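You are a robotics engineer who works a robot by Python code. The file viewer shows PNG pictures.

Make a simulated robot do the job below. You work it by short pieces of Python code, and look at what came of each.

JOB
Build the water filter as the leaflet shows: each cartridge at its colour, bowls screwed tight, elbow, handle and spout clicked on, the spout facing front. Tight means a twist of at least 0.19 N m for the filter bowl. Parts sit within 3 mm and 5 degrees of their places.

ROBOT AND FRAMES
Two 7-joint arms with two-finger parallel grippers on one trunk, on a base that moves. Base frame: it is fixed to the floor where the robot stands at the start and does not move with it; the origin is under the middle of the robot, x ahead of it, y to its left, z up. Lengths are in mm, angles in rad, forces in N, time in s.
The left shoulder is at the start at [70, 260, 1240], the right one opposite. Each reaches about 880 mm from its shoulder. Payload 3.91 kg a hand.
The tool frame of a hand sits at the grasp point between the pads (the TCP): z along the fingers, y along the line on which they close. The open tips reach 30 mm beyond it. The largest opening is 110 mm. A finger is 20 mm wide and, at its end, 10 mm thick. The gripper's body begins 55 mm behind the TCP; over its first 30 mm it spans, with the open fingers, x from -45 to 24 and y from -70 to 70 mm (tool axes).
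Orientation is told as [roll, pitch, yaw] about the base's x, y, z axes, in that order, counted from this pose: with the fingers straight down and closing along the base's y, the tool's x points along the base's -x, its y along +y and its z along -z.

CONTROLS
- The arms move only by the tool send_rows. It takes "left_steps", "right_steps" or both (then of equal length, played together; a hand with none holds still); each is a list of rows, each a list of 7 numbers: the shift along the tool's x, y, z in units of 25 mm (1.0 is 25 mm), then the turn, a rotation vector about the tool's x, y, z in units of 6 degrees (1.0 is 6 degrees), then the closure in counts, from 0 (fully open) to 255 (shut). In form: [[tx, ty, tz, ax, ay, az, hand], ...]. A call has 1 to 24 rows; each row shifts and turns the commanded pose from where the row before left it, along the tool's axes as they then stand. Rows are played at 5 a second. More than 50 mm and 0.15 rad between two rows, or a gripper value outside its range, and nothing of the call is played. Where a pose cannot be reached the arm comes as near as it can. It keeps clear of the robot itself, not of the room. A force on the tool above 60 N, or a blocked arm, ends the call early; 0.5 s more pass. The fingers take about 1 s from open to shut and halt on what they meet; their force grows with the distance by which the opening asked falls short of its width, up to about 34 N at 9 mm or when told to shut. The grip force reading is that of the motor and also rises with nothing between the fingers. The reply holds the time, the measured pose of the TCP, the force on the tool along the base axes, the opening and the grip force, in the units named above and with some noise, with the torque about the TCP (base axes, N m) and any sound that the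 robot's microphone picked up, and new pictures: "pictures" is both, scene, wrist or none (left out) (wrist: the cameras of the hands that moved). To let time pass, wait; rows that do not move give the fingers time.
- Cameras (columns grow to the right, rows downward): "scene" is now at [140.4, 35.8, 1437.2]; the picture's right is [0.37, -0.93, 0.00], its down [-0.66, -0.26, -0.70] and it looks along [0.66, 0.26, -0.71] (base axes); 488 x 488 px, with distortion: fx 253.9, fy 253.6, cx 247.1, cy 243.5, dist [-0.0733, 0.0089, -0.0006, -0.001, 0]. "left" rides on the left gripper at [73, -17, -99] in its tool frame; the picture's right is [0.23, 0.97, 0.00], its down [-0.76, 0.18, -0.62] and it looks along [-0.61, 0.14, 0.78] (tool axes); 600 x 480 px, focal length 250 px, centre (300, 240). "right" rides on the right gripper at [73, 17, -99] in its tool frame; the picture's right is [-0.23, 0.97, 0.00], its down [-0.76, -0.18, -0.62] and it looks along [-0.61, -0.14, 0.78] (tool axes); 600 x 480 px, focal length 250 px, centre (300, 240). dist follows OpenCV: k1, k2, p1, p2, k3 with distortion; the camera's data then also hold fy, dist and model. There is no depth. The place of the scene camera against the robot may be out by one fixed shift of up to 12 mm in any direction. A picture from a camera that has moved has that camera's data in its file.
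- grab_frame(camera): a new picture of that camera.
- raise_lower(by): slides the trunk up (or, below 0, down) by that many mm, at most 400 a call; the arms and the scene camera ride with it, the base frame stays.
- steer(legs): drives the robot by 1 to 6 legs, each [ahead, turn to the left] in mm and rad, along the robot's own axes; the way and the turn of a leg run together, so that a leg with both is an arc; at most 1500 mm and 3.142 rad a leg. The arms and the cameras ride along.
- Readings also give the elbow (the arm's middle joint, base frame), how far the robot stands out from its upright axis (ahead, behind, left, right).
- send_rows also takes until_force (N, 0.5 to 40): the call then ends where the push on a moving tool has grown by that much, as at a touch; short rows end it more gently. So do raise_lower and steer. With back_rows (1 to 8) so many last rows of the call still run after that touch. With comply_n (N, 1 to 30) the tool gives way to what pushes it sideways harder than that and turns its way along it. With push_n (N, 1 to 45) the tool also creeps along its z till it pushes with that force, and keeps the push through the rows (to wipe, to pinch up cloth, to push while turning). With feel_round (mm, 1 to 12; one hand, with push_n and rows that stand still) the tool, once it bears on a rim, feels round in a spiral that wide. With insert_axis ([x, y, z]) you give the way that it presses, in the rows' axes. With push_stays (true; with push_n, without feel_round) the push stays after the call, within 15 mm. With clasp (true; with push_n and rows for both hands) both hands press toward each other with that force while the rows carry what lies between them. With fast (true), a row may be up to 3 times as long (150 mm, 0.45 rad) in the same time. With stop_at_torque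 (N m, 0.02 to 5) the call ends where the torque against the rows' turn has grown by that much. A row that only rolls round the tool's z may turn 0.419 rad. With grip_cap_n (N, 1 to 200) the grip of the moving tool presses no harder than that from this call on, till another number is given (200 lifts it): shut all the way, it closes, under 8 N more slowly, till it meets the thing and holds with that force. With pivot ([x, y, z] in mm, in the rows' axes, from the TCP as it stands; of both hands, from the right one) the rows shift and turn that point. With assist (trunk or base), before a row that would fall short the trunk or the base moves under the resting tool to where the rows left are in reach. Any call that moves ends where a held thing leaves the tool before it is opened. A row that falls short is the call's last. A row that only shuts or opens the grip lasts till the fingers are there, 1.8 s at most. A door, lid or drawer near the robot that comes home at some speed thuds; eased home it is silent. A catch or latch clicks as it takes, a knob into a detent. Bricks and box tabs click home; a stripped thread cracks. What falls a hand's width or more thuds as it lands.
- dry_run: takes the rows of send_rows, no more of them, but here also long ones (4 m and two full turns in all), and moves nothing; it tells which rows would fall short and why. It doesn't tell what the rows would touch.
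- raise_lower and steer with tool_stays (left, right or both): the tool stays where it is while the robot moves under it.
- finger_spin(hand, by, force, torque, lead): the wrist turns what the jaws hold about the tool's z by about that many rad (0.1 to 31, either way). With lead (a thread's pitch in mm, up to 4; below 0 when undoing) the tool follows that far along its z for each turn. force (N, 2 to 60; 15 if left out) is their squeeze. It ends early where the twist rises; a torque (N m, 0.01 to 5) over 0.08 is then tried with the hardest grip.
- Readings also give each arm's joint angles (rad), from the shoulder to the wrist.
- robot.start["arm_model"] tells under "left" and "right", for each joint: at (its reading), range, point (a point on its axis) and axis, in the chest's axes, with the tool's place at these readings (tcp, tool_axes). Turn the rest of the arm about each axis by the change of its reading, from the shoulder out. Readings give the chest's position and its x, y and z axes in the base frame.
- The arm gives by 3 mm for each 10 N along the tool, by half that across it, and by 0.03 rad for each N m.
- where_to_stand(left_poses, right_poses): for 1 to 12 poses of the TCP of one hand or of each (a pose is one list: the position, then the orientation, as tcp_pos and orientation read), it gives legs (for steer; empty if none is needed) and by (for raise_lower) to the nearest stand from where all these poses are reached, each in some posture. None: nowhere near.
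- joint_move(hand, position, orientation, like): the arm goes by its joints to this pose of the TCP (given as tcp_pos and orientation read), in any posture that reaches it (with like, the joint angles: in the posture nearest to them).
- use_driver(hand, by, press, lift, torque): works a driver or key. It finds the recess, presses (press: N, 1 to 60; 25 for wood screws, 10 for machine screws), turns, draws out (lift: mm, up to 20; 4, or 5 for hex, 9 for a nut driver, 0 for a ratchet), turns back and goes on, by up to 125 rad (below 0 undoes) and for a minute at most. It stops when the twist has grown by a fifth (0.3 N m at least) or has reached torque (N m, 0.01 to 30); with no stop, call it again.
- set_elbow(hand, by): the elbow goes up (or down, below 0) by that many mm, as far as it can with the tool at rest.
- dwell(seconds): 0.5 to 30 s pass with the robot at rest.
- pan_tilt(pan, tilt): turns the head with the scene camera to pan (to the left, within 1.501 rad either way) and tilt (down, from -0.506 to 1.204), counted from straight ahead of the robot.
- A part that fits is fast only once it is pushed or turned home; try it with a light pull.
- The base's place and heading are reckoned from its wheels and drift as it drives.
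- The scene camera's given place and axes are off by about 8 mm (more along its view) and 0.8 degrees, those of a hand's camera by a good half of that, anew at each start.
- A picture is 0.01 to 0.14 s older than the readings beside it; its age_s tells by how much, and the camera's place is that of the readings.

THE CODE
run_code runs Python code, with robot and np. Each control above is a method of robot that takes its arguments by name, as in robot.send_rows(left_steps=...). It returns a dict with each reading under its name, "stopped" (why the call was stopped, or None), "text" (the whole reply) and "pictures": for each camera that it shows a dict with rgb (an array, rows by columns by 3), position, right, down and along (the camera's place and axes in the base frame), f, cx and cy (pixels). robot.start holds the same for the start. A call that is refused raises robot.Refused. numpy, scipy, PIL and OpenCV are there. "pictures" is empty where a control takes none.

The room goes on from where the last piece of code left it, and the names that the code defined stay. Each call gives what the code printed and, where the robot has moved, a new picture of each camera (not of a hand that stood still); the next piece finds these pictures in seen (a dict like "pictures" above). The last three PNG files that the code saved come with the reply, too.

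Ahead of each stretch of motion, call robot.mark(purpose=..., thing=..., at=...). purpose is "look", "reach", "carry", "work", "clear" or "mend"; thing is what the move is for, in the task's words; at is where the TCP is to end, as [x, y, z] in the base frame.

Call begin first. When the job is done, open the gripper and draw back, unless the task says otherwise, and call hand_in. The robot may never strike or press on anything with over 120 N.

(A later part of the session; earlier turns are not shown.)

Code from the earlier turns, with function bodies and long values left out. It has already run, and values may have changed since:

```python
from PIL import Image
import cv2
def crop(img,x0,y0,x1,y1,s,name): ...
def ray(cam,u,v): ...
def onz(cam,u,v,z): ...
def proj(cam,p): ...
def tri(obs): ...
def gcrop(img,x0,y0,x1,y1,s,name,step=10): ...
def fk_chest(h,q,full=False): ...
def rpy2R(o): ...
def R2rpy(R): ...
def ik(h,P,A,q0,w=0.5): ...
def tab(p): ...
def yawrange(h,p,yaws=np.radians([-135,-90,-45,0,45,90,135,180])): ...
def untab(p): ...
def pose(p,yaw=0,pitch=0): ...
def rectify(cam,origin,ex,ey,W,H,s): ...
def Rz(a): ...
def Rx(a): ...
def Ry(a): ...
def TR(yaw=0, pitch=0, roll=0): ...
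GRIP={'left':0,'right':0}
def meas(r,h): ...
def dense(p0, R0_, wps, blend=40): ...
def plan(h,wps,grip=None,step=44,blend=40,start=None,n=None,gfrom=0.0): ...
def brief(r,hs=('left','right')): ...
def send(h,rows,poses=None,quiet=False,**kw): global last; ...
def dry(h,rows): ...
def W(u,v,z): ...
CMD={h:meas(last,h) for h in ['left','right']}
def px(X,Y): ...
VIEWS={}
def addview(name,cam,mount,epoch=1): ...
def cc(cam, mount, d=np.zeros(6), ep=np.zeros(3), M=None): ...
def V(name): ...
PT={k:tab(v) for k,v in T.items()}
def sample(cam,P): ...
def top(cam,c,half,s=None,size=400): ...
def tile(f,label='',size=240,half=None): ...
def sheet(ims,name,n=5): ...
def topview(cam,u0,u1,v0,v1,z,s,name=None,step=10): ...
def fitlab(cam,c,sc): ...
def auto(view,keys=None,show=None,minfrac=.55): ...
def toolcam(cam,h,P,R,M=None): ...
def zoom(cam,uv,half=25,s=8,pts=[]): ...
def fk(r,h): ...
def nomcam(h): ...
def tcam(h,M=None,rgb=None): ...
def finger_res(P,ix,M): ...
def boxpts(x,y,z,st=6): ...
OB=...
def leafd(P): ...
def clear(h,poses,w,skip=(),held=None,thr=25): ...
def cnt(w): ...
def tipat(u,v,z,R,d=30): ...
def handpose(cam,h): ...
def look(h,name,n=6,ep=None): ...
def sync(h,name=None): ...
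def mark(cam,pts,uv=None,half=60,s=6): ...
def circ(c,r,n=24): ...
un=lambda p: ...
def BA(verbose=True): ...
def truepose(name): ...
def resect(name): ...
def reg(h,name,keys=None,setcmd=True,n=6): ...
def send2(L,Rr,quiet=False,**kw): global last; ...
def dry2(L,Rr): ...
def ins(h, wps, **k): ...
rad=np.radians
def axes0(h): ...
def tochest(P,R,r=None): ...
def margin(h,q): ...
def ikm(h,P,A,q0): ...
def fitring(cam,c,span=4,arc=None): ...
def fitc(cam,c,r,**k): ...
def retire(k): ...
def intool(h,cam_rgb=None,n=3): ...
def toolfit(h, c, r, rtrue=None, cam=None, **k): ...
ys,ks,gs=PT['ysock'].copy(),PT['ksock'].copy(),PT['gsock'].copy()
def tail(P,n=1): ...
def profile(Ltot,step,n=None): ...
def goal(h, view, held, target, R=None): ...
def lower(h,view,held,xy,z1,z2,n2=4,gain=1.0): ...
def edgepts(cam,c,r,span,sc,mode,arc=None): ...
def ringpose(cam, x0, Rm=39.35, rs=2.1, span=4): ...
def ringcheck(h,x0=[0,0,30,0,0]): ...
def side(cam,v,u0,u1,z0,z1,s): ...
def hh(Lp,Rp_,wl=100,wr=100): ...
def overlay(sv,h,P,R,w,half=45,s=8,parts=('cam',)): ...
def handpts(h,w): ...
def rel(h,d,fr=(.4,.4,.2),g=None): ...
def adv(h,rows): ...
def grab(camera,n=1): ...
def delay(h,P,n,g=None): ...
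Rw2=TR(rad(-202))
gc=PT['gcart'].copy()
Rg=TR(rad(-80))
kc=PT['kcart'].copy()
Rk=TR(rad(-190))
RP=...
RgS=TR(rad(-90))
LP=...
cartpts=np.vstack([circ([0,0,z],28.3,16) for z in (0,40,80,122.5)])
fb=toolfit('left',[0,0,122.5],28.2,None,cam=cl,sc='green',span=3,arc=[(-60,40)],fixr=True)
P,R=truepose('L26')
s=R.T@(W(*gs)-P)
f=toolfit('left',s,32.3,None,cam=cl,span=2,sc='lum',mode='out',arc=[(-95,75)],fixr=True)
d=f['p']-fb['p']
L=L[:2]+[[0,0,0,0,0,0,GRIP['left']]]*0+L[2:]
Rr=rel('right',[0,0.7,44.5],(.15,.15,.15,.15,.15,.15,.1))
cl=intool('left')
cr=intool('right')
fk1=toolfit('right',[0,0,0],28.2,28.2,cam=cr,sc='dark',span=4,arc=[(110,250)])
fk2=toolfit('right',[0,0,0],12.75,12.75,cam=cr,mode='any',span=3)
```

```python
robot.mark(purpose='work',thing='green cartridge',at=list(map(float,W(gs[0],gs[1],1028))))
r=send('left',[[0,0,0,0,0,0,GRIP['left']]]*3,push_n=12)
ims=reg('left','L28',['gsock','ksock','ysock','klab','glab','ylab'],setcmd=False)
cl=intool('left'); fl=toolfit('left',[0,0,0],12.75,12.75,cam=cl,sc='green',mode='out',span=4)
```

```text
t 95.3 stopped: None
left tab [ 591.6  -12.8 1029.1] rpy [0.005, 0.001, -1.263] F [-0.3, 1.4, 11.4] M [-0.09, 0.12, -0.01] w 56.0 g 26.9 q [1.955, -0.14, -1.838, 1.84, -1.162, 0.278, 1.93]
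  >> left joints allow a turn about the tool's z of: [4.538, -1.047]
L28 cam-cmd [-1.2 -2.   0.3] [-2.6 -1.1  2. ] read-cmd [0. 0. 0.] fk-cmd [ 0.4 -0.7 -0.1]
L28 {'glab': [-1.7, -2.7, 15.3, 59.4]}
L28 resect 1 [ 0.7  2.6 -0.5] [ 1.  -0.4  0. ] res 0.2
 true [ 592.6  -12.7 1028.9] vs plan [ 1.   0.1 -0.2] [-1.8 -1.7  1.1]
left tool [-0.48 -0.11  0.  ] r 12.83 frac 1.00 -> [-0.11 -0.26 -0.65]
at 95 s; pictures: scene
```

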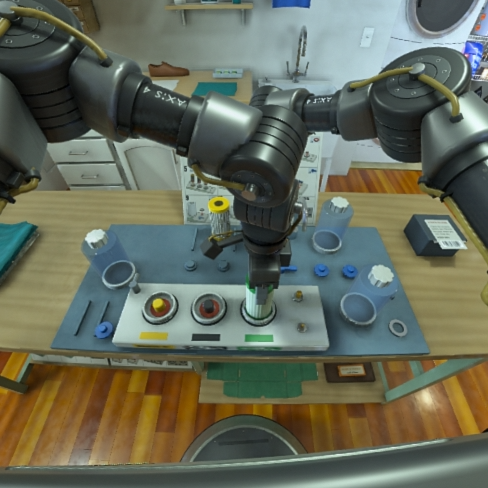

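```python
robot.mark(purpose='clear',thing='green cartridge',at=list(map(float,W(gs[0],gs[1],1085))))
L=[[0,0,-3.5/25,0,0,0,GRIP['left']],[0,0,0,0,0,0,cnt(78)],[0,0,0,0,0,0,cnt(78)]]
Rr=rel('right',[0.7,-0.8,1],(1,),g=cnt(68))+[[0,0,0,0,0,0,cnt(49)]]*2
r=send2(adv('left',L),adv('right',Rr))
P,R=truepose('L28'); CMD['left']=(W(592.3,-13.3,1029),R)
OB['gcart']=[(gs[0],gs[1],28.5,903,1030)]
cr=intool('right'); fk2=toolfit('right',[0,0,0],12.75,12.75,cam=cr,mode='any',span=3); fb=toolfit('right',[0,0,122.5],28.2,None,cam=cr,sc='dark',span=3,arc=[(-40,60)],fixr=True)
yc=PT['ycart'].copy()
for pit in (0,10,18):
    Ry_=TR(rad(-12),rad(pit)); print(pit)
    ins('left',[(W(gs[0],gs[1],1090),R),(W(720,290,1130),TR(rad(-40),rad(pit))),(W(yc[0]-30,yc[1]+10,1070),Ry_),(W(yc[0],yc[1],985),Ry_),(W(yc[0],yc[1],1020),Ry_),(W(700,190,1080),Ry_),(W(ys[0],ys[1],1080),Ry_),(W(ys[0],ys[1],1025),Ry_)])
```

```text
t 96.4 stopped: None
left tab [ 591.1  -12.8 1027.3] rpy [0.005, 0.001, -1.263] F [-0.4, 0.0, 0.2] M [0.01, 0.02, 0.0] w 77.9 g 0.0 q [1.955, -0.14, -1.838, 1.843, -1.162, 0.276, 1.932]
right tab [810.7 -31.2 989.7] rpy [0.0, 0.0, -3.007] F [-0.8, 0.3, 0.5] M [0.0, 0.0, 0.01] w 56.8 g 26.8 q [1.833, -0.007, -2.152, 1.143, -1.133, 0.473, -0.159]
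  >> left joints allow a turn about the tool's z of: [4.538, -1.047]
  >> right joints allow a turn about the tool's z of: [3.316, -3.142]
  err left [-0.5 -0.  -5.3]
  err right [-1.3  0.1 -1.3]
right tool [1.44 0.31 0.  ] r 12.93 frac 0.74 -> [ 2.34  0.48 -1.17]
right tool [6.800e-01 1.100e-01 1.225e+02] r 28.20 frac 1.00 -> [5.2000e-01 1.0000e-02 1.2272e+02]
0
left left hand would fall short: row 4, 5, 7, 8 (row 4: the arm would meet the other arm; short by 32.0 mm and 0.0 rad; the last pose is in reach with the trunk moved by 100.0 mm; with assist the robot looks for a place from which the rows are in reach)
10
left left hand would fall short: row 7, 8 (row 7: joint 5, 7 at its end (1 is at the shoulder); short by 49.0 mm and 0.0 rad; the last pose is in reach with the trunk moved by 150.0 mm; with assist the robot looks for a place from which the rows are in reach)
18
left left hand would fall short: row 7, 8 (row 7: joint 5, 7 at its end (1 is at the shoulder); short by 75.0 mm and 0.0 rad; another posture of the arm reaches the last pose; with assist the robot looks for a place from which the rows are in reach)
at 96 s; pictures: scene, right, left
```

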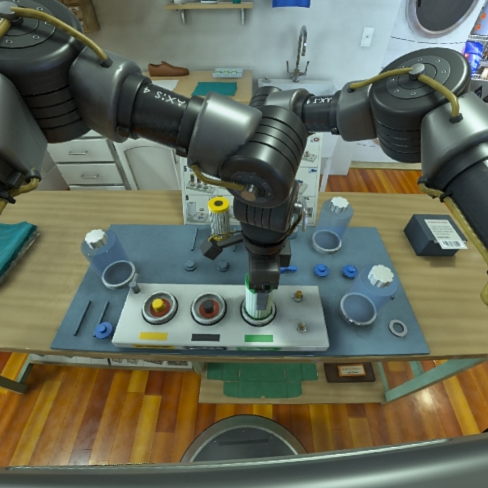

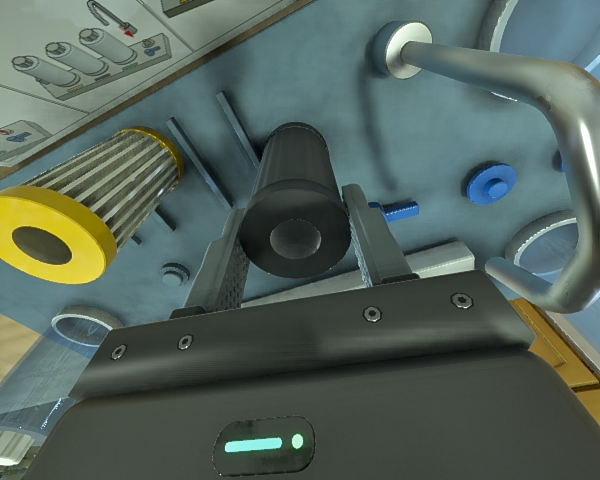

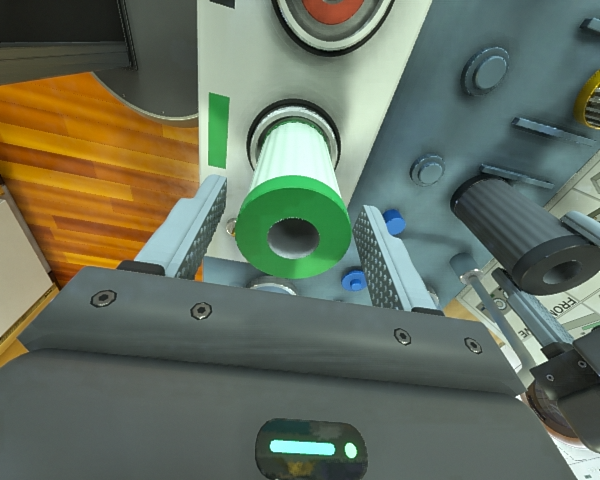

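```python
OB.pop('kcart'); CMD['left']=(W(592.0,-13.3,1027.6),CMD['left'][1]); CMD['right']=(W(812.5,-31.2,989.8),Rk)
LP=plan('left',[(W(gs[0],gs[1],1100),RgS),(W(640,190,1110),TR(rad(-65))),(W(745,290,1100),TR(rad(-35),rad(6)))],step=44,blend=40)
RkS=TR(rad(-200))
RP=delay('right',plan('right',[(W(812.5,-31,1075),Rk),(W(ks[0]+25,ks[1]-10,1085),RkS),(W(ks[0],ks[1],1058),RkS)],step=34,blend=35),4)
dry2(LP,RP); clear('left',LP[1],78); clear('right',RP[1],56,held=cartpts); hh(LP[1],RP[1],78,56)
```

```text
dry2 18 every row is in reach
clear {'gcart': (10.3, 'finger', 0.5)}
clear {}
hand-hand 98 at 3
at 96 s; pictures: scene
```

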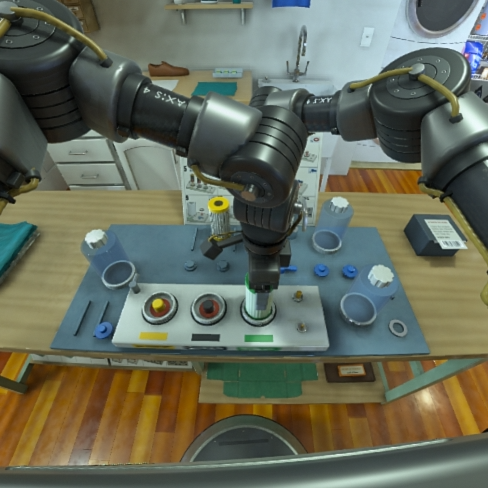

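```python
robot.mark(purpose='carry',thing='black cartridge',at=list(map(float,W(ks[0],ks[1],1029))))
r=send2(LP,tail(RP))
ims=reg('right','R29',['ysock','klab','glab','ylab'],setcmd=False); look('left','L29')
cr=intool('right'); P,R=truepose('R29'); s=R.T@(W(*ks)-P); print('neck by map',np.round(s,2))
fb=toolfit('right',[0,0,122.8],28.2,None,cam=cr,sc='dark',span=3,arc=[(-40,60)],fixr=True)
f=toolfit('right',s,32.3,None,cam=cr,span=2,sc='lum',mode='out',arc=[(-75,95)],fixr=True)
sheet([zoom(cr,(295,150),60,5),tile(fb,'',600),tile(f,'',600)],'a.png',3)
```

```text
t 100.3 stopped: None
left tab [ 745.   291.4 1098.9] rpy [0.062, -0.082, -0.302] F [-0.8, -0.1, 0.3] M [-0.01, 0.02, -0.02] w 77.9 g 0.1 q [2.084, 0.499, -2.039, 1.677, -1.269, 0.326, 2.051]
right tab [ 593.   100.6 1057.5] rpy [0.0, 0.005, 3.1] F [-0.3, -0.7, -1.8] M [-0.02, 0.04, 0.0] w 56.8 g 27.0 q [1.981, -0.166, -1.77, 1.752, -1.234, 0.346, 0.775]
  >> left joints allow a turn about the tool's z of: [5.236, -0.873]
  >> right joints allow a turn about the tool's z of: [2.269, -3.84]
  err left [ 0.   1.4 -1.1]
  err right [-0.2  2.5 -0.5]
R29 cam-cmd [ 1.9  2.4 -0.4] [-0.9 -3.8 -3.1] read-cmd [-0.2  2.5 -0.5] fk-cmd [0.  1.5 0.5]
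R29 {'ysock': [1.68, -0.14, 32.01, 0.8]}
R29 resect 1 [-1.2 -0.4  0.2] [-0.1  0.6  0.4] res 0.4
 true [ 594.6  100.  1058.1] vs plan [1.4 1.9 0.1] [-0.8 -3.1 -3.7]
L29 cam-cmd [-1.8  2.5  0.2] [ 5.  -1.4  3.1] read-cmd [ 0.   1.4 -1.1] fk-cmd [ 0.5 -0.8 -0.2]
neck by map [ -1.15   2.33 141.13]
right tool [ -1.6   -0.56 122.8 ] r 28.20 frac 0.97 -> [ -1.76  -0.66 123.02]
right tool [ -1.31   1.76 141.13] r 32.30 frac 0.84 -> [ -1.48   1.66 141.36]
at 100 s; pictures: scene, right, left, a.png
```

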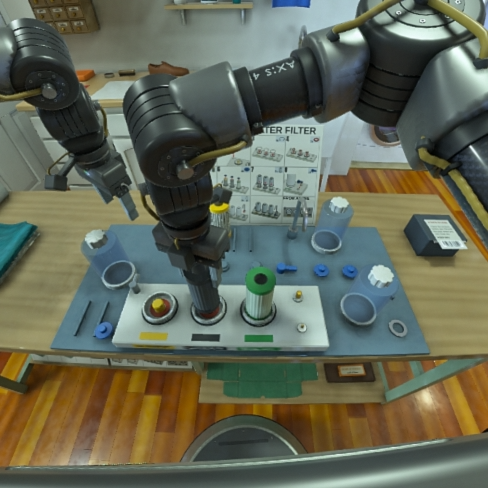

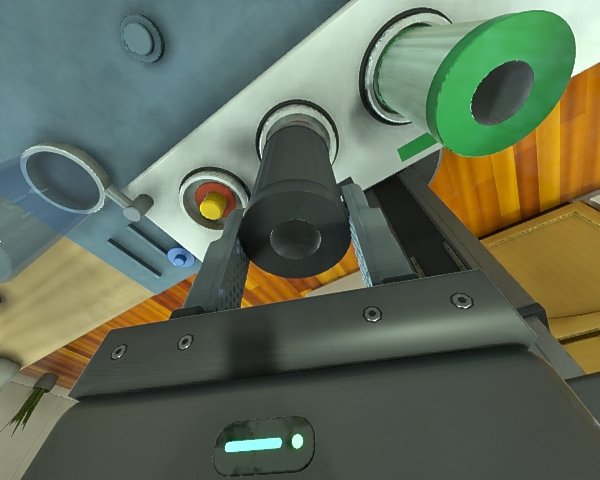

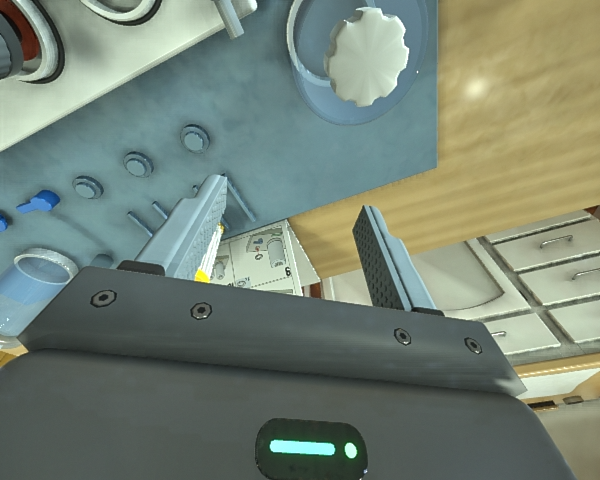

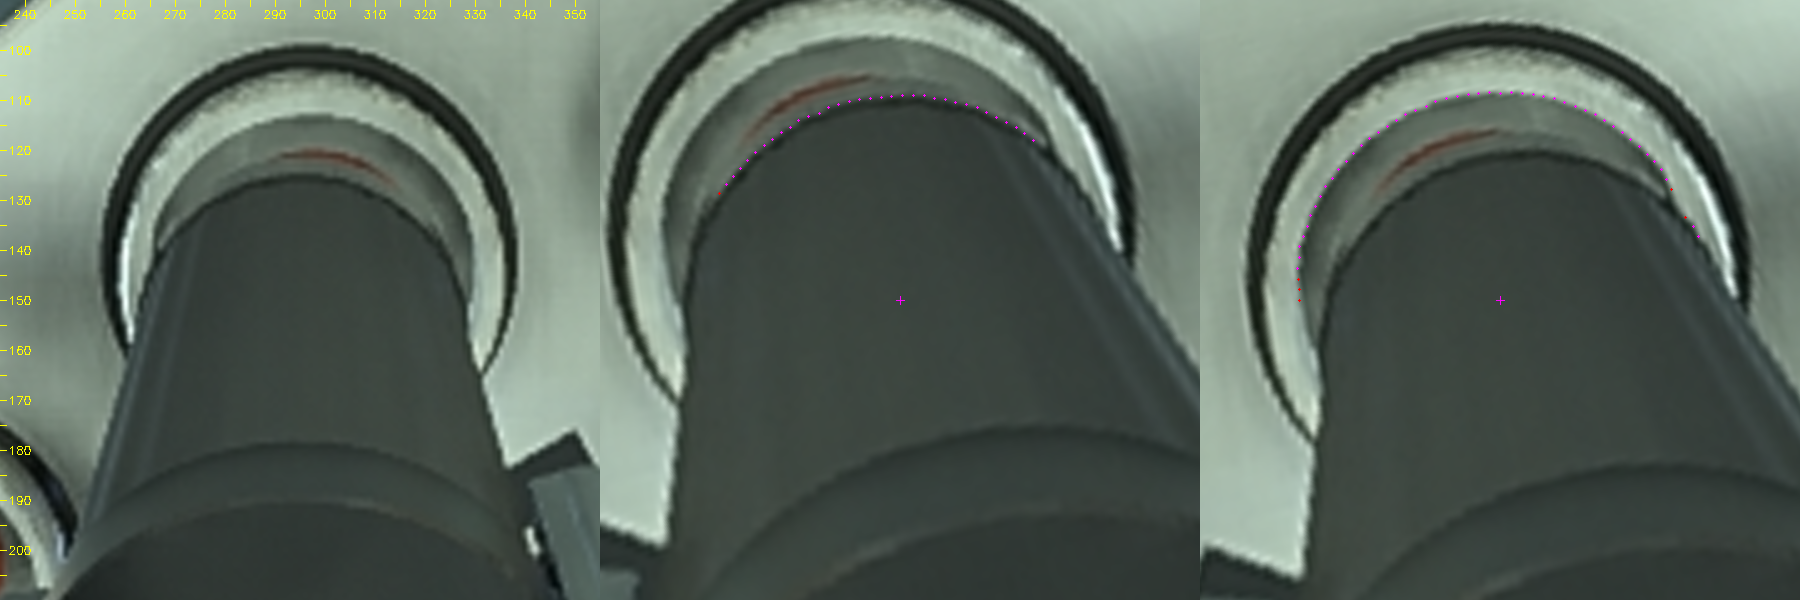

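```python
Rr=rel('right',[-1.7,1.0,6],(.5,.5))+rel('right',[0,0,26.5],[1/6]*6)
r=send('right',*adv('right',Rr),until_force=5)
ims=reg('right','R30',['ysock','klab','glab','ylab'],setcmd=False)
cr=intool('right'); fk2=toolfit('right',[1,0,0],12.75,12.75,cam=cr,mode='any',span=3)
Image.fromarray(zoom(cr,(295,150),60,6)).save('a.png')
```

```text
t 102.6 stopped: stopped in row 8 (right hand): the force on the tool changed by as much as was asked; the commanded pose now lies on the row's line, as far along as the tool got
right tab [ 592.2  100.2 1030.5] rpy [0.0, 0.003, 3.1] F [0.6, -0.6, -0.7] M [0.0, -0.03, 0.0] w 56.8 g 27.8 q [1.925, -0.175, -1.803, 1.761, -1.218, 0.284, 0.782]
  >> right joints allow a turn about the tool's z of: [2.269, -3.84]
  >> stopped in row 8 (right hand): the force on the tool changed by as much as was asked; the commanded pose now lies on the row's line, as far along as the tool got
  err [0.9 2.5 5. ] [-0.    -0.003 -0.003]
R30 cam-cmd [ 0.3 -2.2  0.1] [-1.   0.7 -1.5] read-cmd [0. 0. 0.] fk-cmd [-0.4 -1.4 -1. ]
R30 {'ysock': [-0.07, -0.62, 32.28, 0.67]}
R30 resect 1 [-0.   0.3  0.1] [ 0.2  0.1 -0.1] res 0.2
 true [ 593.4   97.9 1030.9] vs plan [ 1.2 -2.3  0.4] [-0.8  0.7 -2.6]
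right tool [1.33 0.29 0.  ] r 12.86 frac 0.61 -> [ 1.79  0.35 -0.61]
at 103 s; pictures: scene, right, a.png
```

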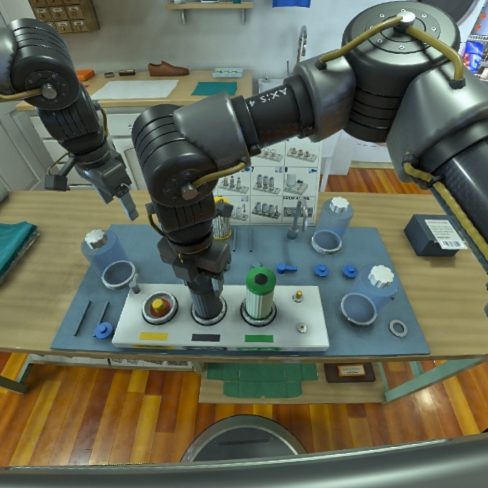

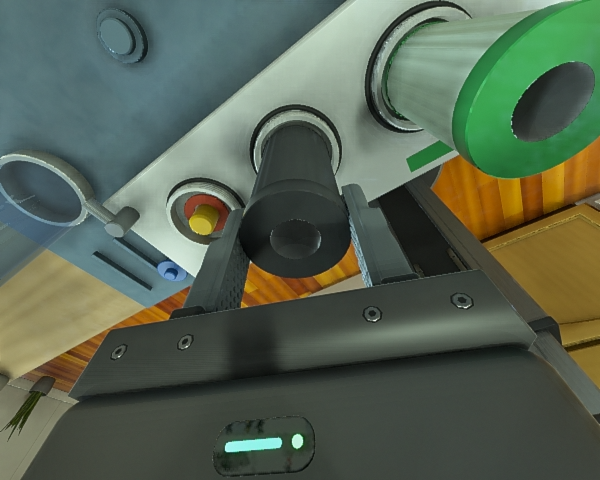

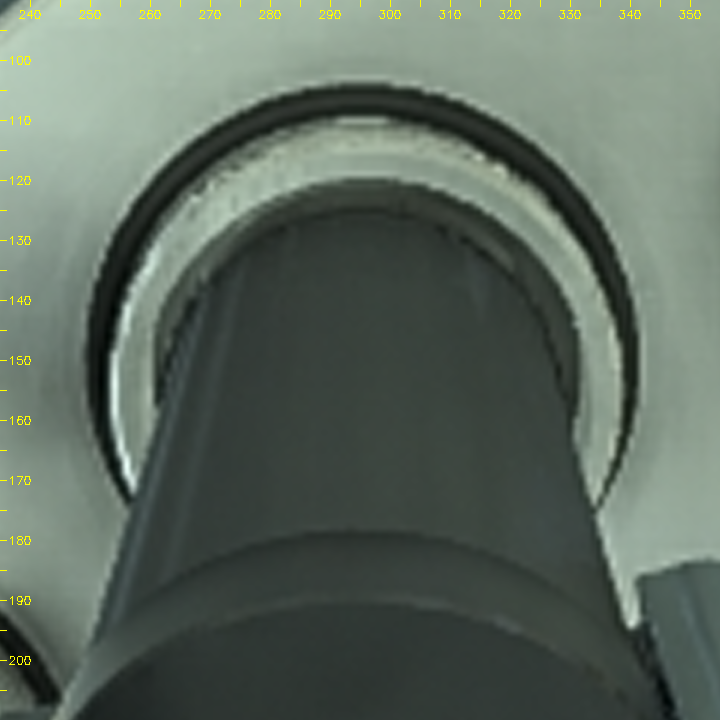

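```python
OB['kcart']=[(ks[0],ks[1],28.5,903,1030)]
def mincl(h,poses,w,skip=(),held=None):
    import io,contextlib
    b=io.StringIO()
    with contextlib.redirect_stdout(b): clear(h,poses,w,skip,held,thr=200)
    d=eval(b.getvalue()[6:]); k=min(d,key=lambda k:d[k][0]); return d[k][0],k,d[k][1]
def scan(h,p,w,yaws,skip=(),up=130):
    print(h,p,[(y,)+mincl(h,[(W(p[0],p[1],p[2]+dz),TR(rad(y))) for dz in (0,up/2,up)],w,skip) for y in yaws])
c2,c3,c1=PT['cap2d'].copy(),PT['cap3d'].copy(),PT['cap1d'].copy()
scan('right',(c2[0],c2[1],913),34,range(-180,-321,-10)); scan('right',(c3[0],c3[1],913),34,range(-180,-321,-10))
scan('left',(c1[0],c1[1],913),34,range(-30,-211,-30))
v=V('R3'); f=fitc(v,c3+[0,0,7.5],8,span=2,mode='any'); print(f['c'],f['r'])
sheet([side(V('R11'),c2[1],690,750,860,900,8),side(V('L17'),c2[1],690,750,860,900,8)],'b.png',2)
def sideu(cam,u,v0,v1,z0,z1,s):
    im=rectify(cam,[u,v1,z1],[0,-1,0],[0,0,-1],v1-v0,z1-z0,s).copy()
    for z in range(z0,z1,5): Y=int((z1-z)*s); cv2.line(im,(0,Y),(8,Y),(255,255,0),1); cv2.putText(im,str(z),(10,Y+4),0,.38,(255,255,0),1)
    return im
for v,k in [('R3','cap3d'),('R3','cap2d'),('R4','cap3d'),('L17','cap1d'),('L20','cap1d')]:
    cam=V(v); p=PT[k]; f=fitc(cam,p+[0,0,8],7.6,span=1.5,mode='any'); o=cam['position']; dd=f['c']-o
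    t=((p-o)[:2]@dd[:2])/(dd[:2]@dd[:2]); print(v,k,'knob top z',round((o+t*dd)[2],1),'r',round(f['r']*t,2),f['frac'])
```

```text
right (np.float64(718.9732568303733), np.float64(-187.23724622873502), 913) [(-180, -7.9, 'bowlB', 'cam'), (-190, -8.5, 'bowlB', 'cam'), (-200, -2.9, 'bowlB', 'cam'), (-210, 0.7, 'bowlB', 'cam'), (-220, 8.8, 'bowlB', 'cam'), (-230, 7.3, 'spout', 'body'), (-240, 4.9, 'spout', 'body'), (-250, 10.8, 'spout', 'body'), (-260, 10.0, 'bowlB', 'body'), (-270, 10.4, 'bowlB', 'body'), (-280, 14.1, 'bowlB', 'body'), (-290, 11.2, 'bowlR', 'cam'), (-300, 3.3, 'bowlR', 'cam'), (-310, 0.3, 'bowlR', 'cam'), (-320, -0.3, 'bowlR', 'cam')]
right (np.float64(715.6269932800429), np.float64(-265.4649527260378), 913) [(-180, 11.0, 'bowlB', 'cam'), (-190, 22.1, 'bowlR', 'body'), (-200, 19.6, 'bowlR', 'body'), (-210, 18.5, 'bowlB', 'body'), (-220, 14.9, 'bowlB', 'body'), (-230, 14.6, 'bowlR', 'body'), (-240, 8.8, 'bowlR', 'body'), (-250, 6.7, 'bowlR', 'body'), (-260, 8.8, 'bowlR', 'body'), (-270, 12.1, 'bowlR', 'body'), (-280, 12.1, 'bowlR', 'body'), (-290, 8.7, 'bowlR', 'body'), (-300, 6.7, 'bowlR', 'body'), (-310, 8.8, 'bowlR', 'body'), (-320, 4.4, 'bowlR', 'cam')]
left (np.float64(548.3277048156134), np.float64(337.590570994449), 913) [(-30, 64.6, 'elbow', 'body'), (-60, 53.7, 'bowlL', 'body'), (-90, 55.0, 'elbow', 'body'), (-120, 55.4, 'bowlL', 'body'), (-150, 45.9, 'bowlL', 'cam'), (-180, 18.7, 'bowlL', 'cam'), (-210, 28.2, 'bowlL', 'cam')]
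[ 715.80872865 -265.26352327  887.27774185] 7.3187684791779155
R3 cap3d knob top z 887.7 r 7.32 0.6888888888888889
R3 cap2d knob top z 887.4 r 6.87 0.6111111111111112
R4 cap3d knob top z 888.4 r 8.08 0.7333333333333333
L17 cap1d knob top z 888.6 r 7.45 0.6444444444444445
L20 cap1d knob top z 888.8 r 8.08 0.7555555555555555
at 103 s; pictures: b.png
```

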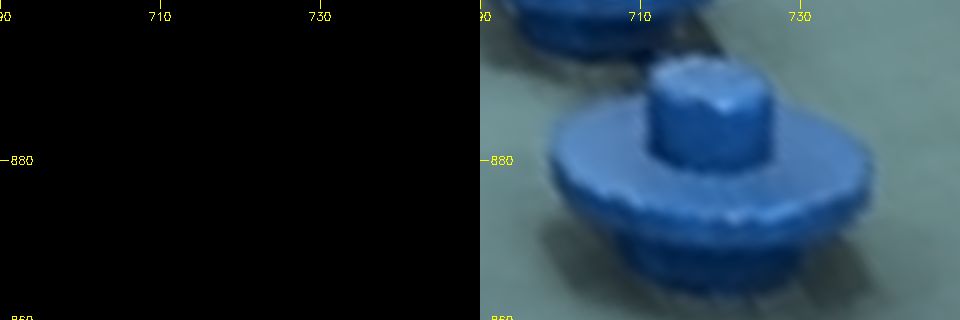

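```python
CMD['right']=(W(593,98.5,1030.5),RkS)
Rc3=TR(rad(-193)); Rc2=TR(rad(-280))
GRIP['right']=cnt(78)
RP=delay('right',plan('right',[(W(ks[0],ks[1],1105),RkS),(W(680,-170,1105),Rc3),(W(c3[0],c3[1],1090),Rc3),(W(c3[0],c3[1],935),Rc3)],step=44,blend=40,grip=cnt(34),gfrom=.25),2)
Ry_=TR(rad(-12),rad(10)); pgy=W(yc[0],yc[1],987)
LP=delay('left',plan('left',[(pgy-Ry_[:,2]*100+W(-10,10,0),Ry_),(pgy-Ry_[:,2]*48,Ry_)],step=34,blend=35),8)
dry2(LP,RP); clear('left',LP[1]+[(pgy,Ry_)],78); clear('right',RP[1][:7],78); clear('right',RP[1][7:],40); hh(LP[1],RP[1],78,78)
```

```text
dry2 19 every row is in reach
clear {'ycart': (9.8, 'finger', 19)}
clear {'kcart': (10.2, 'finger', 0)}
clear {'bowlR': (21.4, 'body', 9.5)}
hand-hand 111 at 3
at 103 s; pictures: scene
```

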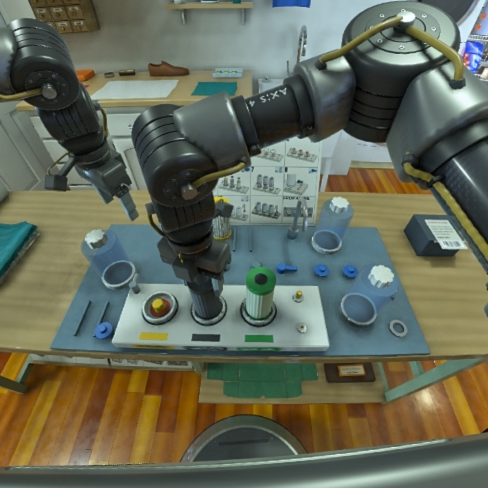

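```python
robot.mark(purpose='reach',thing='yellow cartridge and cap',at=list(map(float,pgy)))
r=send2(tail(LP),tail(RP))
ims=reg('left','L31',['ycart'],setcmd=False)+reg('right','R31',['cap3d','cap2d','bowlRr'],setcmd=False)
P,R=truepose('L31'); print('cart in tool',np.round(R.T@(W(*yc)-P),1))
cr=intool('right'); f=toolfit('right',[0,0,55],20.1,20.1,cam=cr,sc='blue',span=4)
P,R=truepose('R31'); print('cap in tool',np.round(R.T@(W(*c3)-P),1))
```

```text
t 107.3 stopped: None
left tab [ 855.7   92.8 1031. ] rpy [0.038, -0.168, 0.098] F [-0.8, 1.0, 0.0] M [0.02, 0.02, 0.0] w 77.9 g 0.1 q [1.829, -0.112, -2.066, 0.897, -1.206, 0.38, 2.365]
right tab [ 714.9 -264.6  935.1] rpy [-0.003, 0.0, -3.058] F [0.4, 0.0, -0.2] M [0.02, 0.02, -0.05] w 33.9 g 0.0 q [1.843, 0.653, -2.196, 1.831, -1.075, 0.096, -0.154]
  >> left joints allow a turn about the tool's z of: [5.76, -0.873]
  >> right joints allow a turn about the tool's z of: [3.142, -2.793]
  err left [ 2.1  3.4 -3.3]
  err right [-0.8  0.9  0.1]
L31 cam-cmd [ 0.3  3.  -0.9] [-0.2 -1.2 -0.6] read-cmd [ 2.1  3.4 -3.3] fk-cmd [ 1.8  0.8 -2.3]
L31 {'ycart': [1.03, -0.44, 13.15, 0.98]}
L31 resect 1 [-0.8  0.2 -0.3] [0.  0.3 0.1] res 0.1
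 true [ 853.8   92.3 1032.9] vs plan [ 0.2  2.9 -1.4] [-0.1 -0.9 -1.5]
R31 cam-cmd [ 1.4  0.3 -0.6] [ 1.9  0.1 -1.6] read-cmd [-0.8  0.9  0.1] fk-cmd [-1.6  0.7 -0.8]
R31 {'cap3d': [1.71, -2.34, 20.19, 0.8], 'cap2d': [1.9, -2.63, 20.0, 0.73]}
R31 resect 2 [-1.9  1.5  0.5] [0.5 0.7 0. ] res 0.4
 true [ 716.1 -263.7  935.2] vs plan [0.5 1.7 0.2] [ 2.6  0.6 -2.5]
cart in tool [-1.  -2.8 44.4]
right tool [ 0.25  2.14 55.  ] r 20.23 frac 0.78 -> [ 0.59  2.16 54.21]
cap in tool [-0.1  1.9 55.4]
at 107 s; pictures: scene, right, left
```

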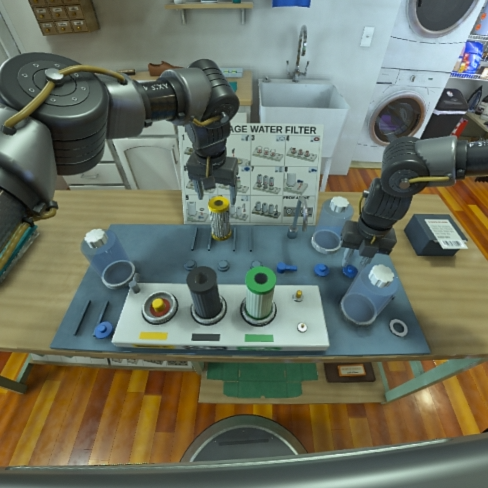

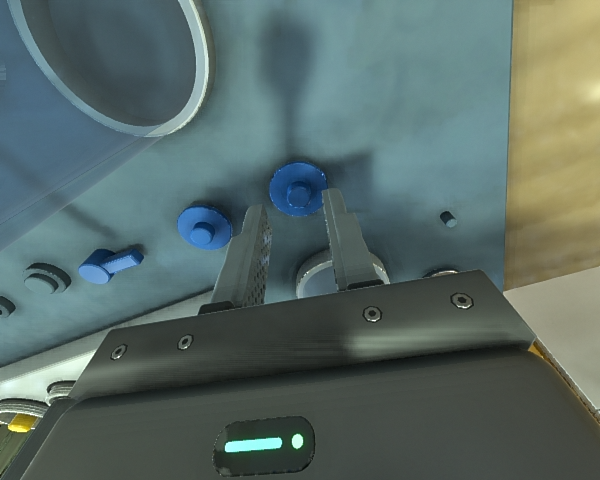

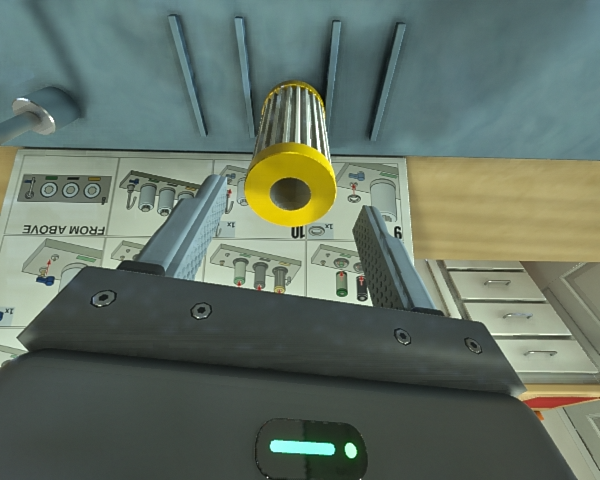

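```python
Image.fromarray(VIEWS['L31']['cam']['rgb'][145:300,0:420][::-1,::-1]).resize((1470,542),Image.LANCZOS).save('a.png')
L=rel('left',[-0.6,-1.5,46.4],(.14,.2,.2,.2,.16,.07,.03))
Rr=rel('right',[0.2,1.0,19.8],(.2,.25,.25,.18,.08,.04))
r=send2(adv('left',L),adv('right',Rr))
ims=reg('left','L32',['ycart'],setcmd=False); P,R=truepose('L32'); print('cart in tool',np.round(R.T@(W(*yc)-P),1))
cr=intool('right'); f=toolfit('right',[0,0,35],20.1,20.1,cam=cr,sc='blue',span=3,arc=[(-55,55),(135,225)]); f2=toolfit('right',[0,0,25.3],8,8,cam=cr,mode='any',span=2)
sheet([zoom(cr,(295,205),50,6),tile(f,'',600),tile(f2,'',600)],'b.png',3)
```

```text
t 109.0 stopped: None
left tab [862.   91.1 985.5] rpy [0.039, -0.167, 0.097] F [-0.6, 0.5, 0.7] M [-0.02, 0.01, 0.0] w 77.9 g 0.0 q [1.74, -0.14, -2.096, 0.82, -1.161, 0.351, 2.34]
right tab [ 714.2 -266.1  915. ] rpy [-0.003, 0.0, -3.058] F [-0.5, 0.5, 0.3] M [0.0, 0.01, -0.03] w 33.9 g 0.0 q [1.801, 0.653, -2.201, 1.813, -1.052, 0.065, -0.168]
  >> left joints allow a turn about the tool's z of: [5.76, -1.047]
  >> right joints allow a turn about the tool's z of: [3.142, -2.793]
  err left [ 0.1  3.3 -3.1]
  err right [-1.4  0.3 -0.2]
L32 cam-cmd [-0.3  1.8 -1.9] [2.1 1.4 1.1] read-cmd [ 0.1  3.3 -3.1] fk-cmd [ 0.2  0.6 -2.4]
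L32 {'ycart': [0.52, -1.22, 13.0, 0.93]}
L32 resect 1 [-0.6  1.  -0.2] [0.1 0.2 0.2] res 0.1
 true [862.   90.3 986.4] vs plan [ 0.1  2.5 -2.2] [2.3 1.6 0.4]
cart in tool [-0.6 -0.8 -2.8]
right tool [ 0.52 -0.66 35.  ] r 20.42 frac 0.79 -> [ 1.55 -0.44 33.13]
right tool [ 0.98 -0.61 25.3 ] r 7.63 frac 0.74 -> [-2.92 -1.7  31.6 ]
at 109 s; pictures: scene, right, left, a.png, b.png
```

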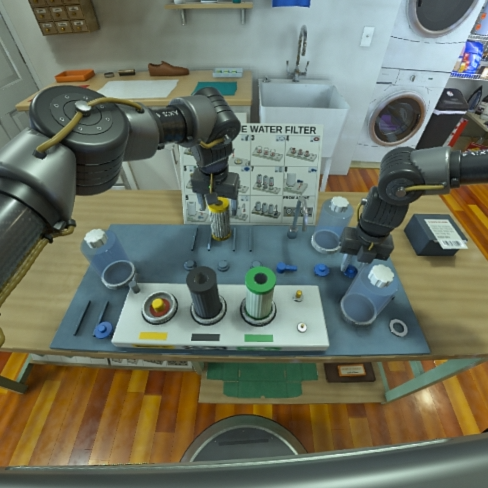

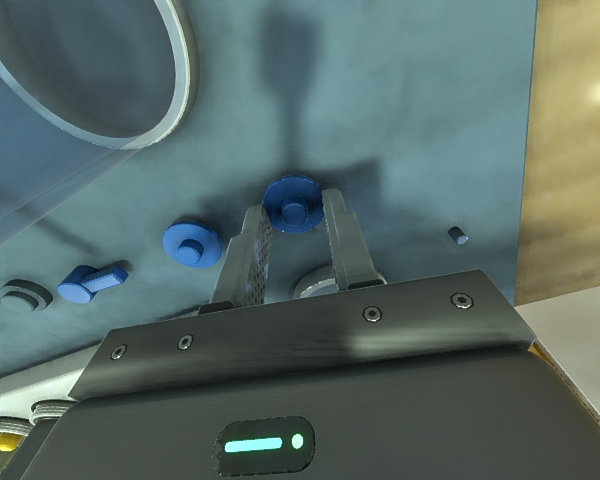

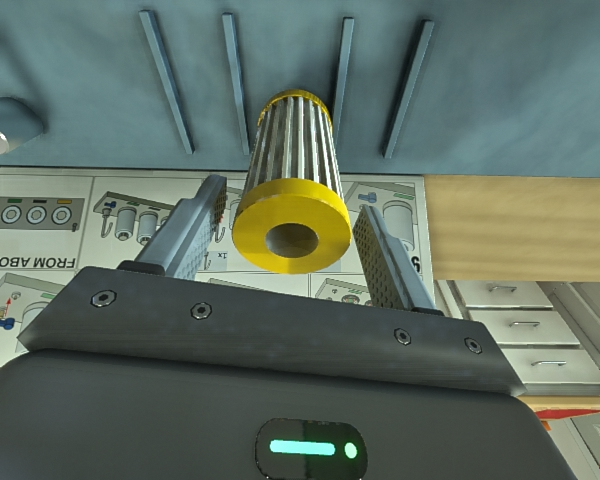

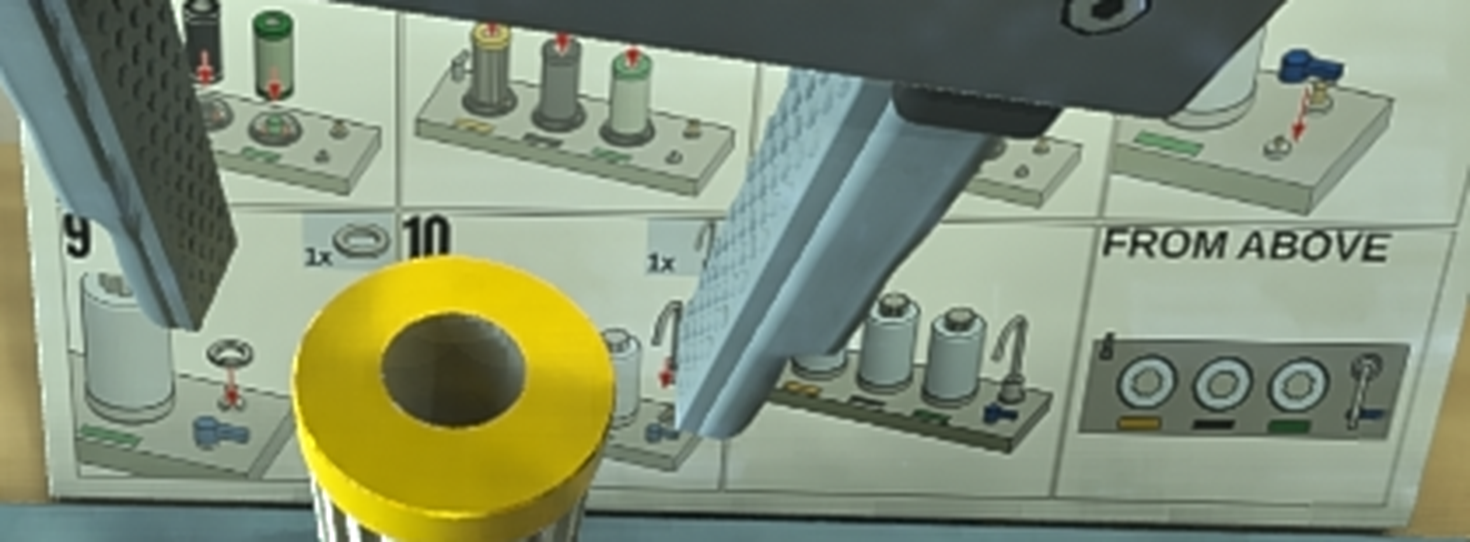

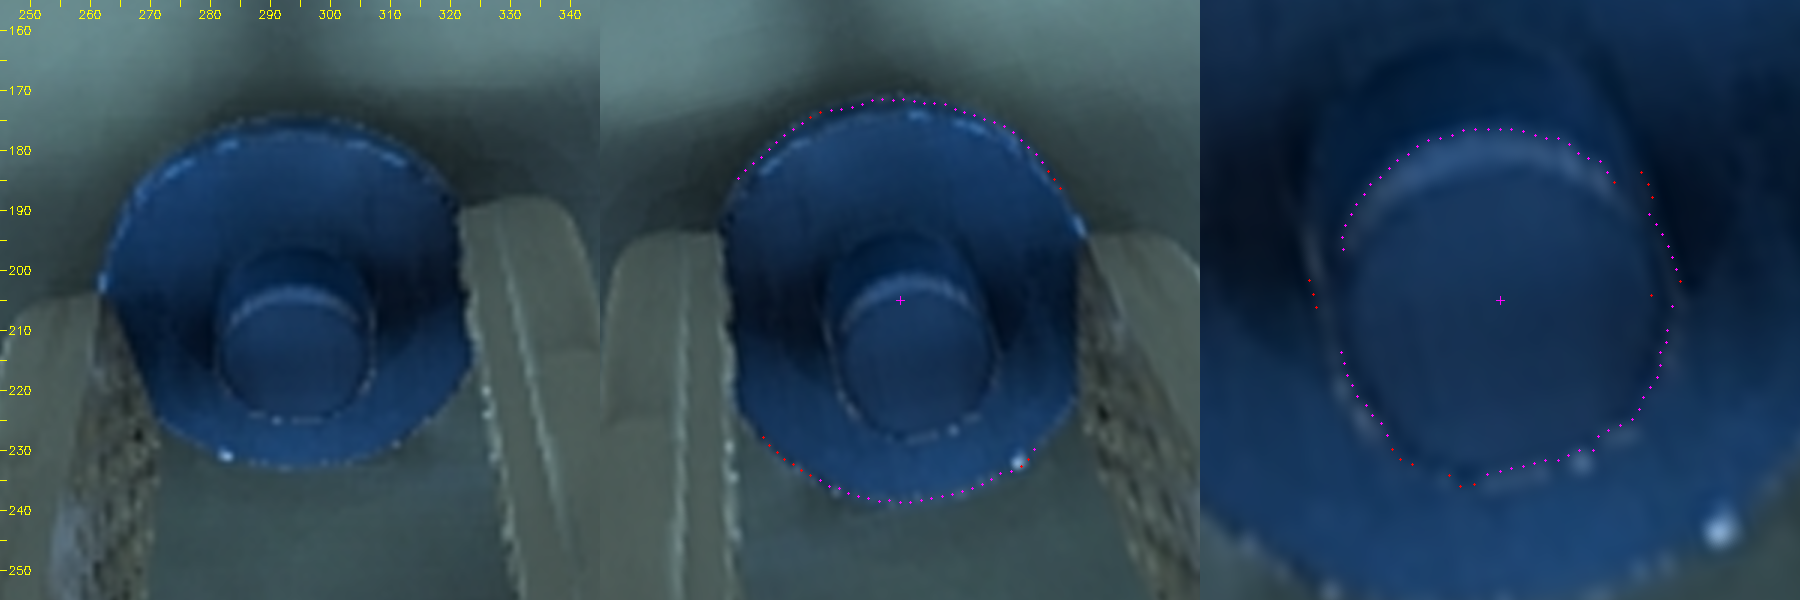

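```python
L=rel('left',[0,-0.6,0],(1,),g=cnt(49))+[[0,0,0,0,0,0,cnt(49)]]
Rr=rel('right',[0.3,-0.4,0],(1,),g=cnt(10))+[[0,0,0,0,0,0,cnt(10)]]
r=send2(adv('left',L),adv('right',Rr))
retire('ycart'); retire('cap3d'); OB.pop('ycart')
cr=intool('right'); fc=toolfit('right',[0,0,35],20.1,None,cam=cr,sc='blue',span=3,arc=[(-50,50),(140,220)])
# yellow cartridge in the (pitched) tool frame
def levelcam(h,R,rgb=None):
    # hand camera in a frame at the TCP whose axes are the tool's, turned level (z down)
    t=intool(h,rgb); z=R.T@np.array([0,0,-1.]); x=np.array([1.,0,0])-z*z[0]; x/=np.linalg.norm(x); B=np.array([x,np.cross(z,x),z])
    c=dict(t)
    for k in ['position','right','down','along']: c[k]=B@t[k]
    return c,B
cl,B=levelcam('left',meas(r,'left')[1])
ft=toolfit('left',[0,0,-3],12.75,12.75,cam=cl,sc='yellow',mode='out',span=4); fb=toolfit('left',[0,0,120],28.2,None,cam=cl,sc='yellow',span=3,arc=[(-60,40)],fixr=True)
sheet([tile(fc,'',500),tile(ft,'',500),tile(fb,'',500)],'a.png',3)
CMD['left']=(W(yc[0],yc[1]+.3,986.4),Ry_); CMD['right']=(W(c3[0],c3[1],915),Rc3)
RyS=Rz(rad(-60))@Ry_
LP=plan('left',[(W(yc[0]-4,yc[1],1040),Ry_),(W(720,200,1090),Rz(rad(-30))@Ry_),(W(ys[0]+12,ys[1],1090),RyS),(W(ys[0],ys[1],1056),RyS)],step=38,blend=35)
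RcS=TR(rad(-205))
RP=plan('right',[(W(c3[0],c3[1],1085),Rc3),(W(690,-210,1100),RcS),(W(625,-150,1105),RcS)],step=24,blend=35)
cp=np.vstack([circ([0,0,z],28.3,16) for z in (-3,40,80,120)])@B
dry2(LP,RP); clear('left',LP[1],56,held=cp); clear('right',RP[1],16,held=circ([0,0,48],20)); hh(LP[1],RP[1],56,16)
```

```text
t 110.0 stopped: None
left tab [863.3  87.5 986. ] rpy [0.031, -0.167, 0.099] F [-0.2, -1.7, 0.1] M [-0.2, 0.02, 0.0] w 57.7 g 28.3 q [1.737, -0.14, -2.094, 0.815, -1.159, 0.354, 2.34]
right tab [ 712.7 -267.7  913.6] rpy [-0.005, 0.0, -3.058] F [0.3, -0.1, 0.8] M [-0.02, 0.0, -0.03] w 14.8 g 17.3 q [1.801, 0.654, -2.201, 1.815, -1.052, 0.065, -0.168]
  >> left joints allow a turn about the tool's z of: [5.76, -1.047]
  >> right joints allow a turn about the tool's z of: [3.142, -2.793]
  err left [ 1.6  0.3 -2.6]
  err right [-3.3 -1.5 -1.6]
right tool [ 0.21  0.16 35.  ] r 20.41 frac 0.74 -> [ 0.04  0.07 35.22]
left tool [-0.88  0.36 -3.  ] r 13.12 frac 0.96 -> [ 1.56 -0.18 -5.29]
left tool [ -0.17   2.22 120.  ] r 28.20 frac 0.76 -> [ -0.27   2.15 119.95]
dry2 17 every row is in reach
clear {}
clear {'bowlR': (21.4, 'body', 0)}
hand-hand 256 at 0
at 110 s; pictures: scene, right, left, a.png
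```

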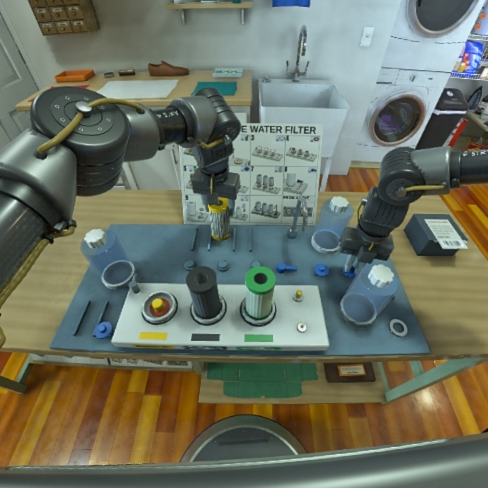

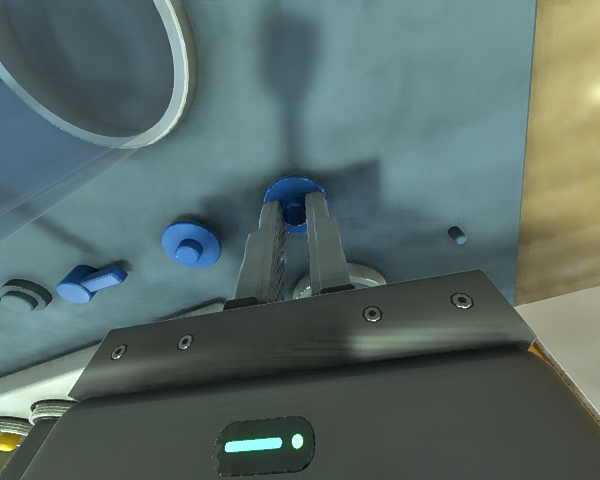

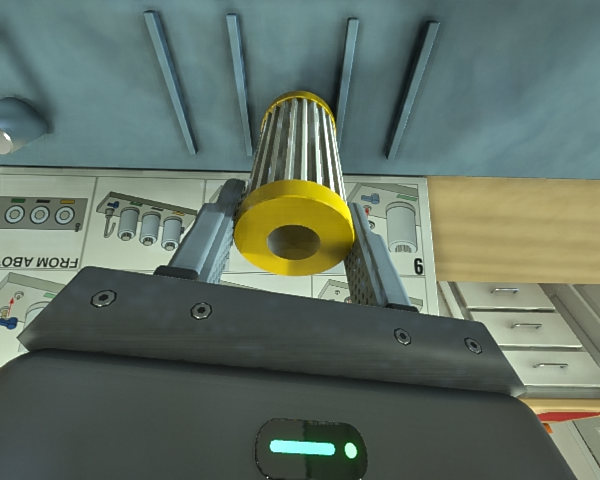

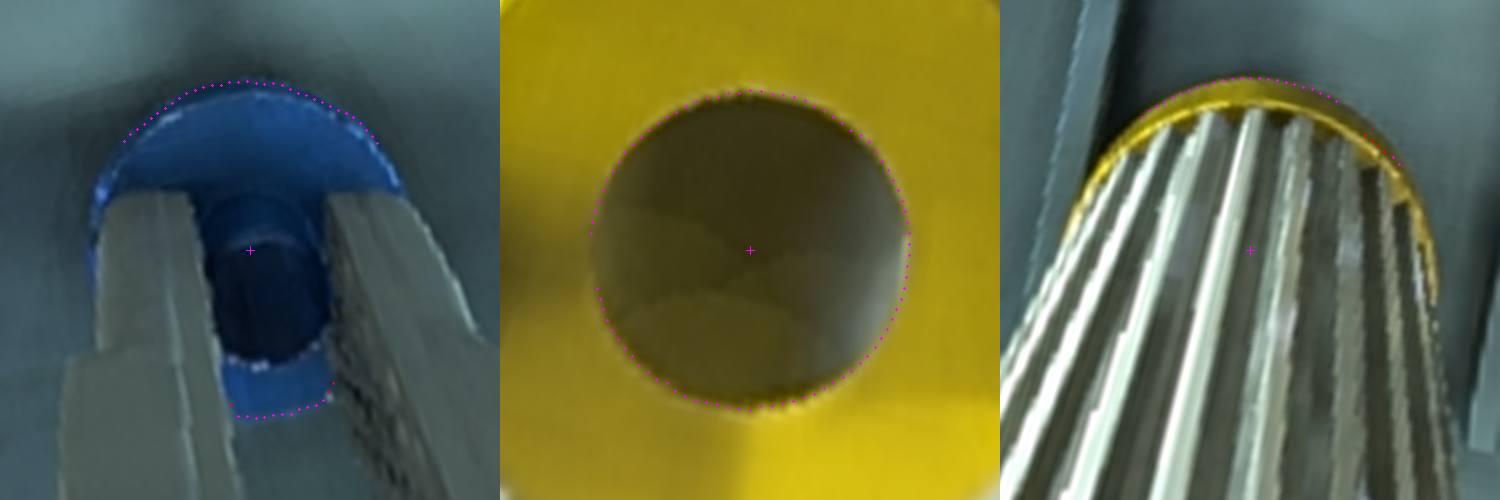

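```python
RP=plan('right',[(W(c3[0],c3[1],1105),Rc3),(W(gs[0]+10,gs[1]-25,1112),RcS),(W(gs[0],gs[1],1088),RcS)],step=36,blend=40)
dry2(LP,RP); clear('right',RP[1],16,held=circ([0,0,48],20)); hh(LP[1],RP[1],56,16)
robot.mark(purpose='carry',thing='yellow cartridge',at=list(map(float,W(ys[0],ys[1],1026))))
r=send2(tail(LP),tail(RP))
ims=reg('left','L33',['klab','glab','ylab','cap1d','bowlLr'],setcmd=False)
P,R=truepose('L33'); cl,B=levelcam('left',R); s=B@R.T@(W(*ys)-P); print('neck by map',np.round(s,2))
ft=toolfit('left',[0,0,-3],12.75,12.75,cam=cl,sc='yellow',mode='out',span=4); fb=toolfit('left',[0,0,120],28.2,None,cam=cl,sc='yellow',span=4,arc=[(-60,40)],fixr=True)
f=toolfit('left',s,32.3,None,cam=cl,span=2,sc='lum',mode='out',arc=[(-95,75)],fixr=True)
sheet([zoom(cl,(295,120),60,5),tile(fb,'',600),tile(f,'',600)],'a.png',3)
```

```text
dry2 17 every row is in reach
clear {'bowlR': (21.4, 'body', 0), 'gcart': (10.0, 'held', 16)}
hand-hand 128 at 16
t 113.9 stopped: None
left tab [ 594.2  208.4 1056. ] rpy [0.034, -0.162, -0.949] F [-0.9, -0.4, -0.6] M [-0.02, -0.01, 0.0] w 57.7 g 28.8 q [2.035, 0.567, -1.902, 2.321, -1.117, 0.134, 2.012]
right tab [ 591.4  -13.7 1087.5] rpy [-0.002, 0.003, 3.011] F [0.6, -0.6, -0.2] M [0.0, -0.01, -0.01] w 14.8 g 16.8 q [2.119, 0.124, -1.84, 2.098, -1.124, 0.37, 0.908]
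  >> left joints allow a turn about the tool's z of: [4.887, -0.873]
  >> right joints allow a turn about the tool's z of: [2.094, -3.84]
  err left [-0.3 -1.8  0. ]
  err right [-0.6  0.3 -0.5]
L33 cam-cmd [-2.4 -1.8  1.1] [6.7 3.6 0.9] read-cmd [-0.3 -1.8  0. ] fk-cmd [ 0.3 -3.   0.5]
L33 {'klab': [-1.5, -1.6, 15.6, 59.8], 'glab': [-2.0, -1.6, 15.0, 58.8]}
L33 resect 2 [ 0.8  1.3 -0.3] [ 0.7 -0.4  1.4] res 0.7
 true [ 594.3  209.2 1056.7] vs plan [-0.2 -0.9  0.7] [7.3 3.  1.3]
neck by map [  0.83   0.48 139.8 ]
left tool [-0.91  0.38 -3.  ] r 13.09 frac 0.98 -> [ 1.33 -0.14 -5.12]
left tool [  0.8    2.15 120.  ] r 28.20 frac 1.00 -> [  0.71   2.08 119.95]
left tool [  0.59   0.74 139.8 ] r 32.30 frac 0.98 -> [  0.49   0.67 139.75]
at 114 s; pictures: scene, right, left, a.png
```

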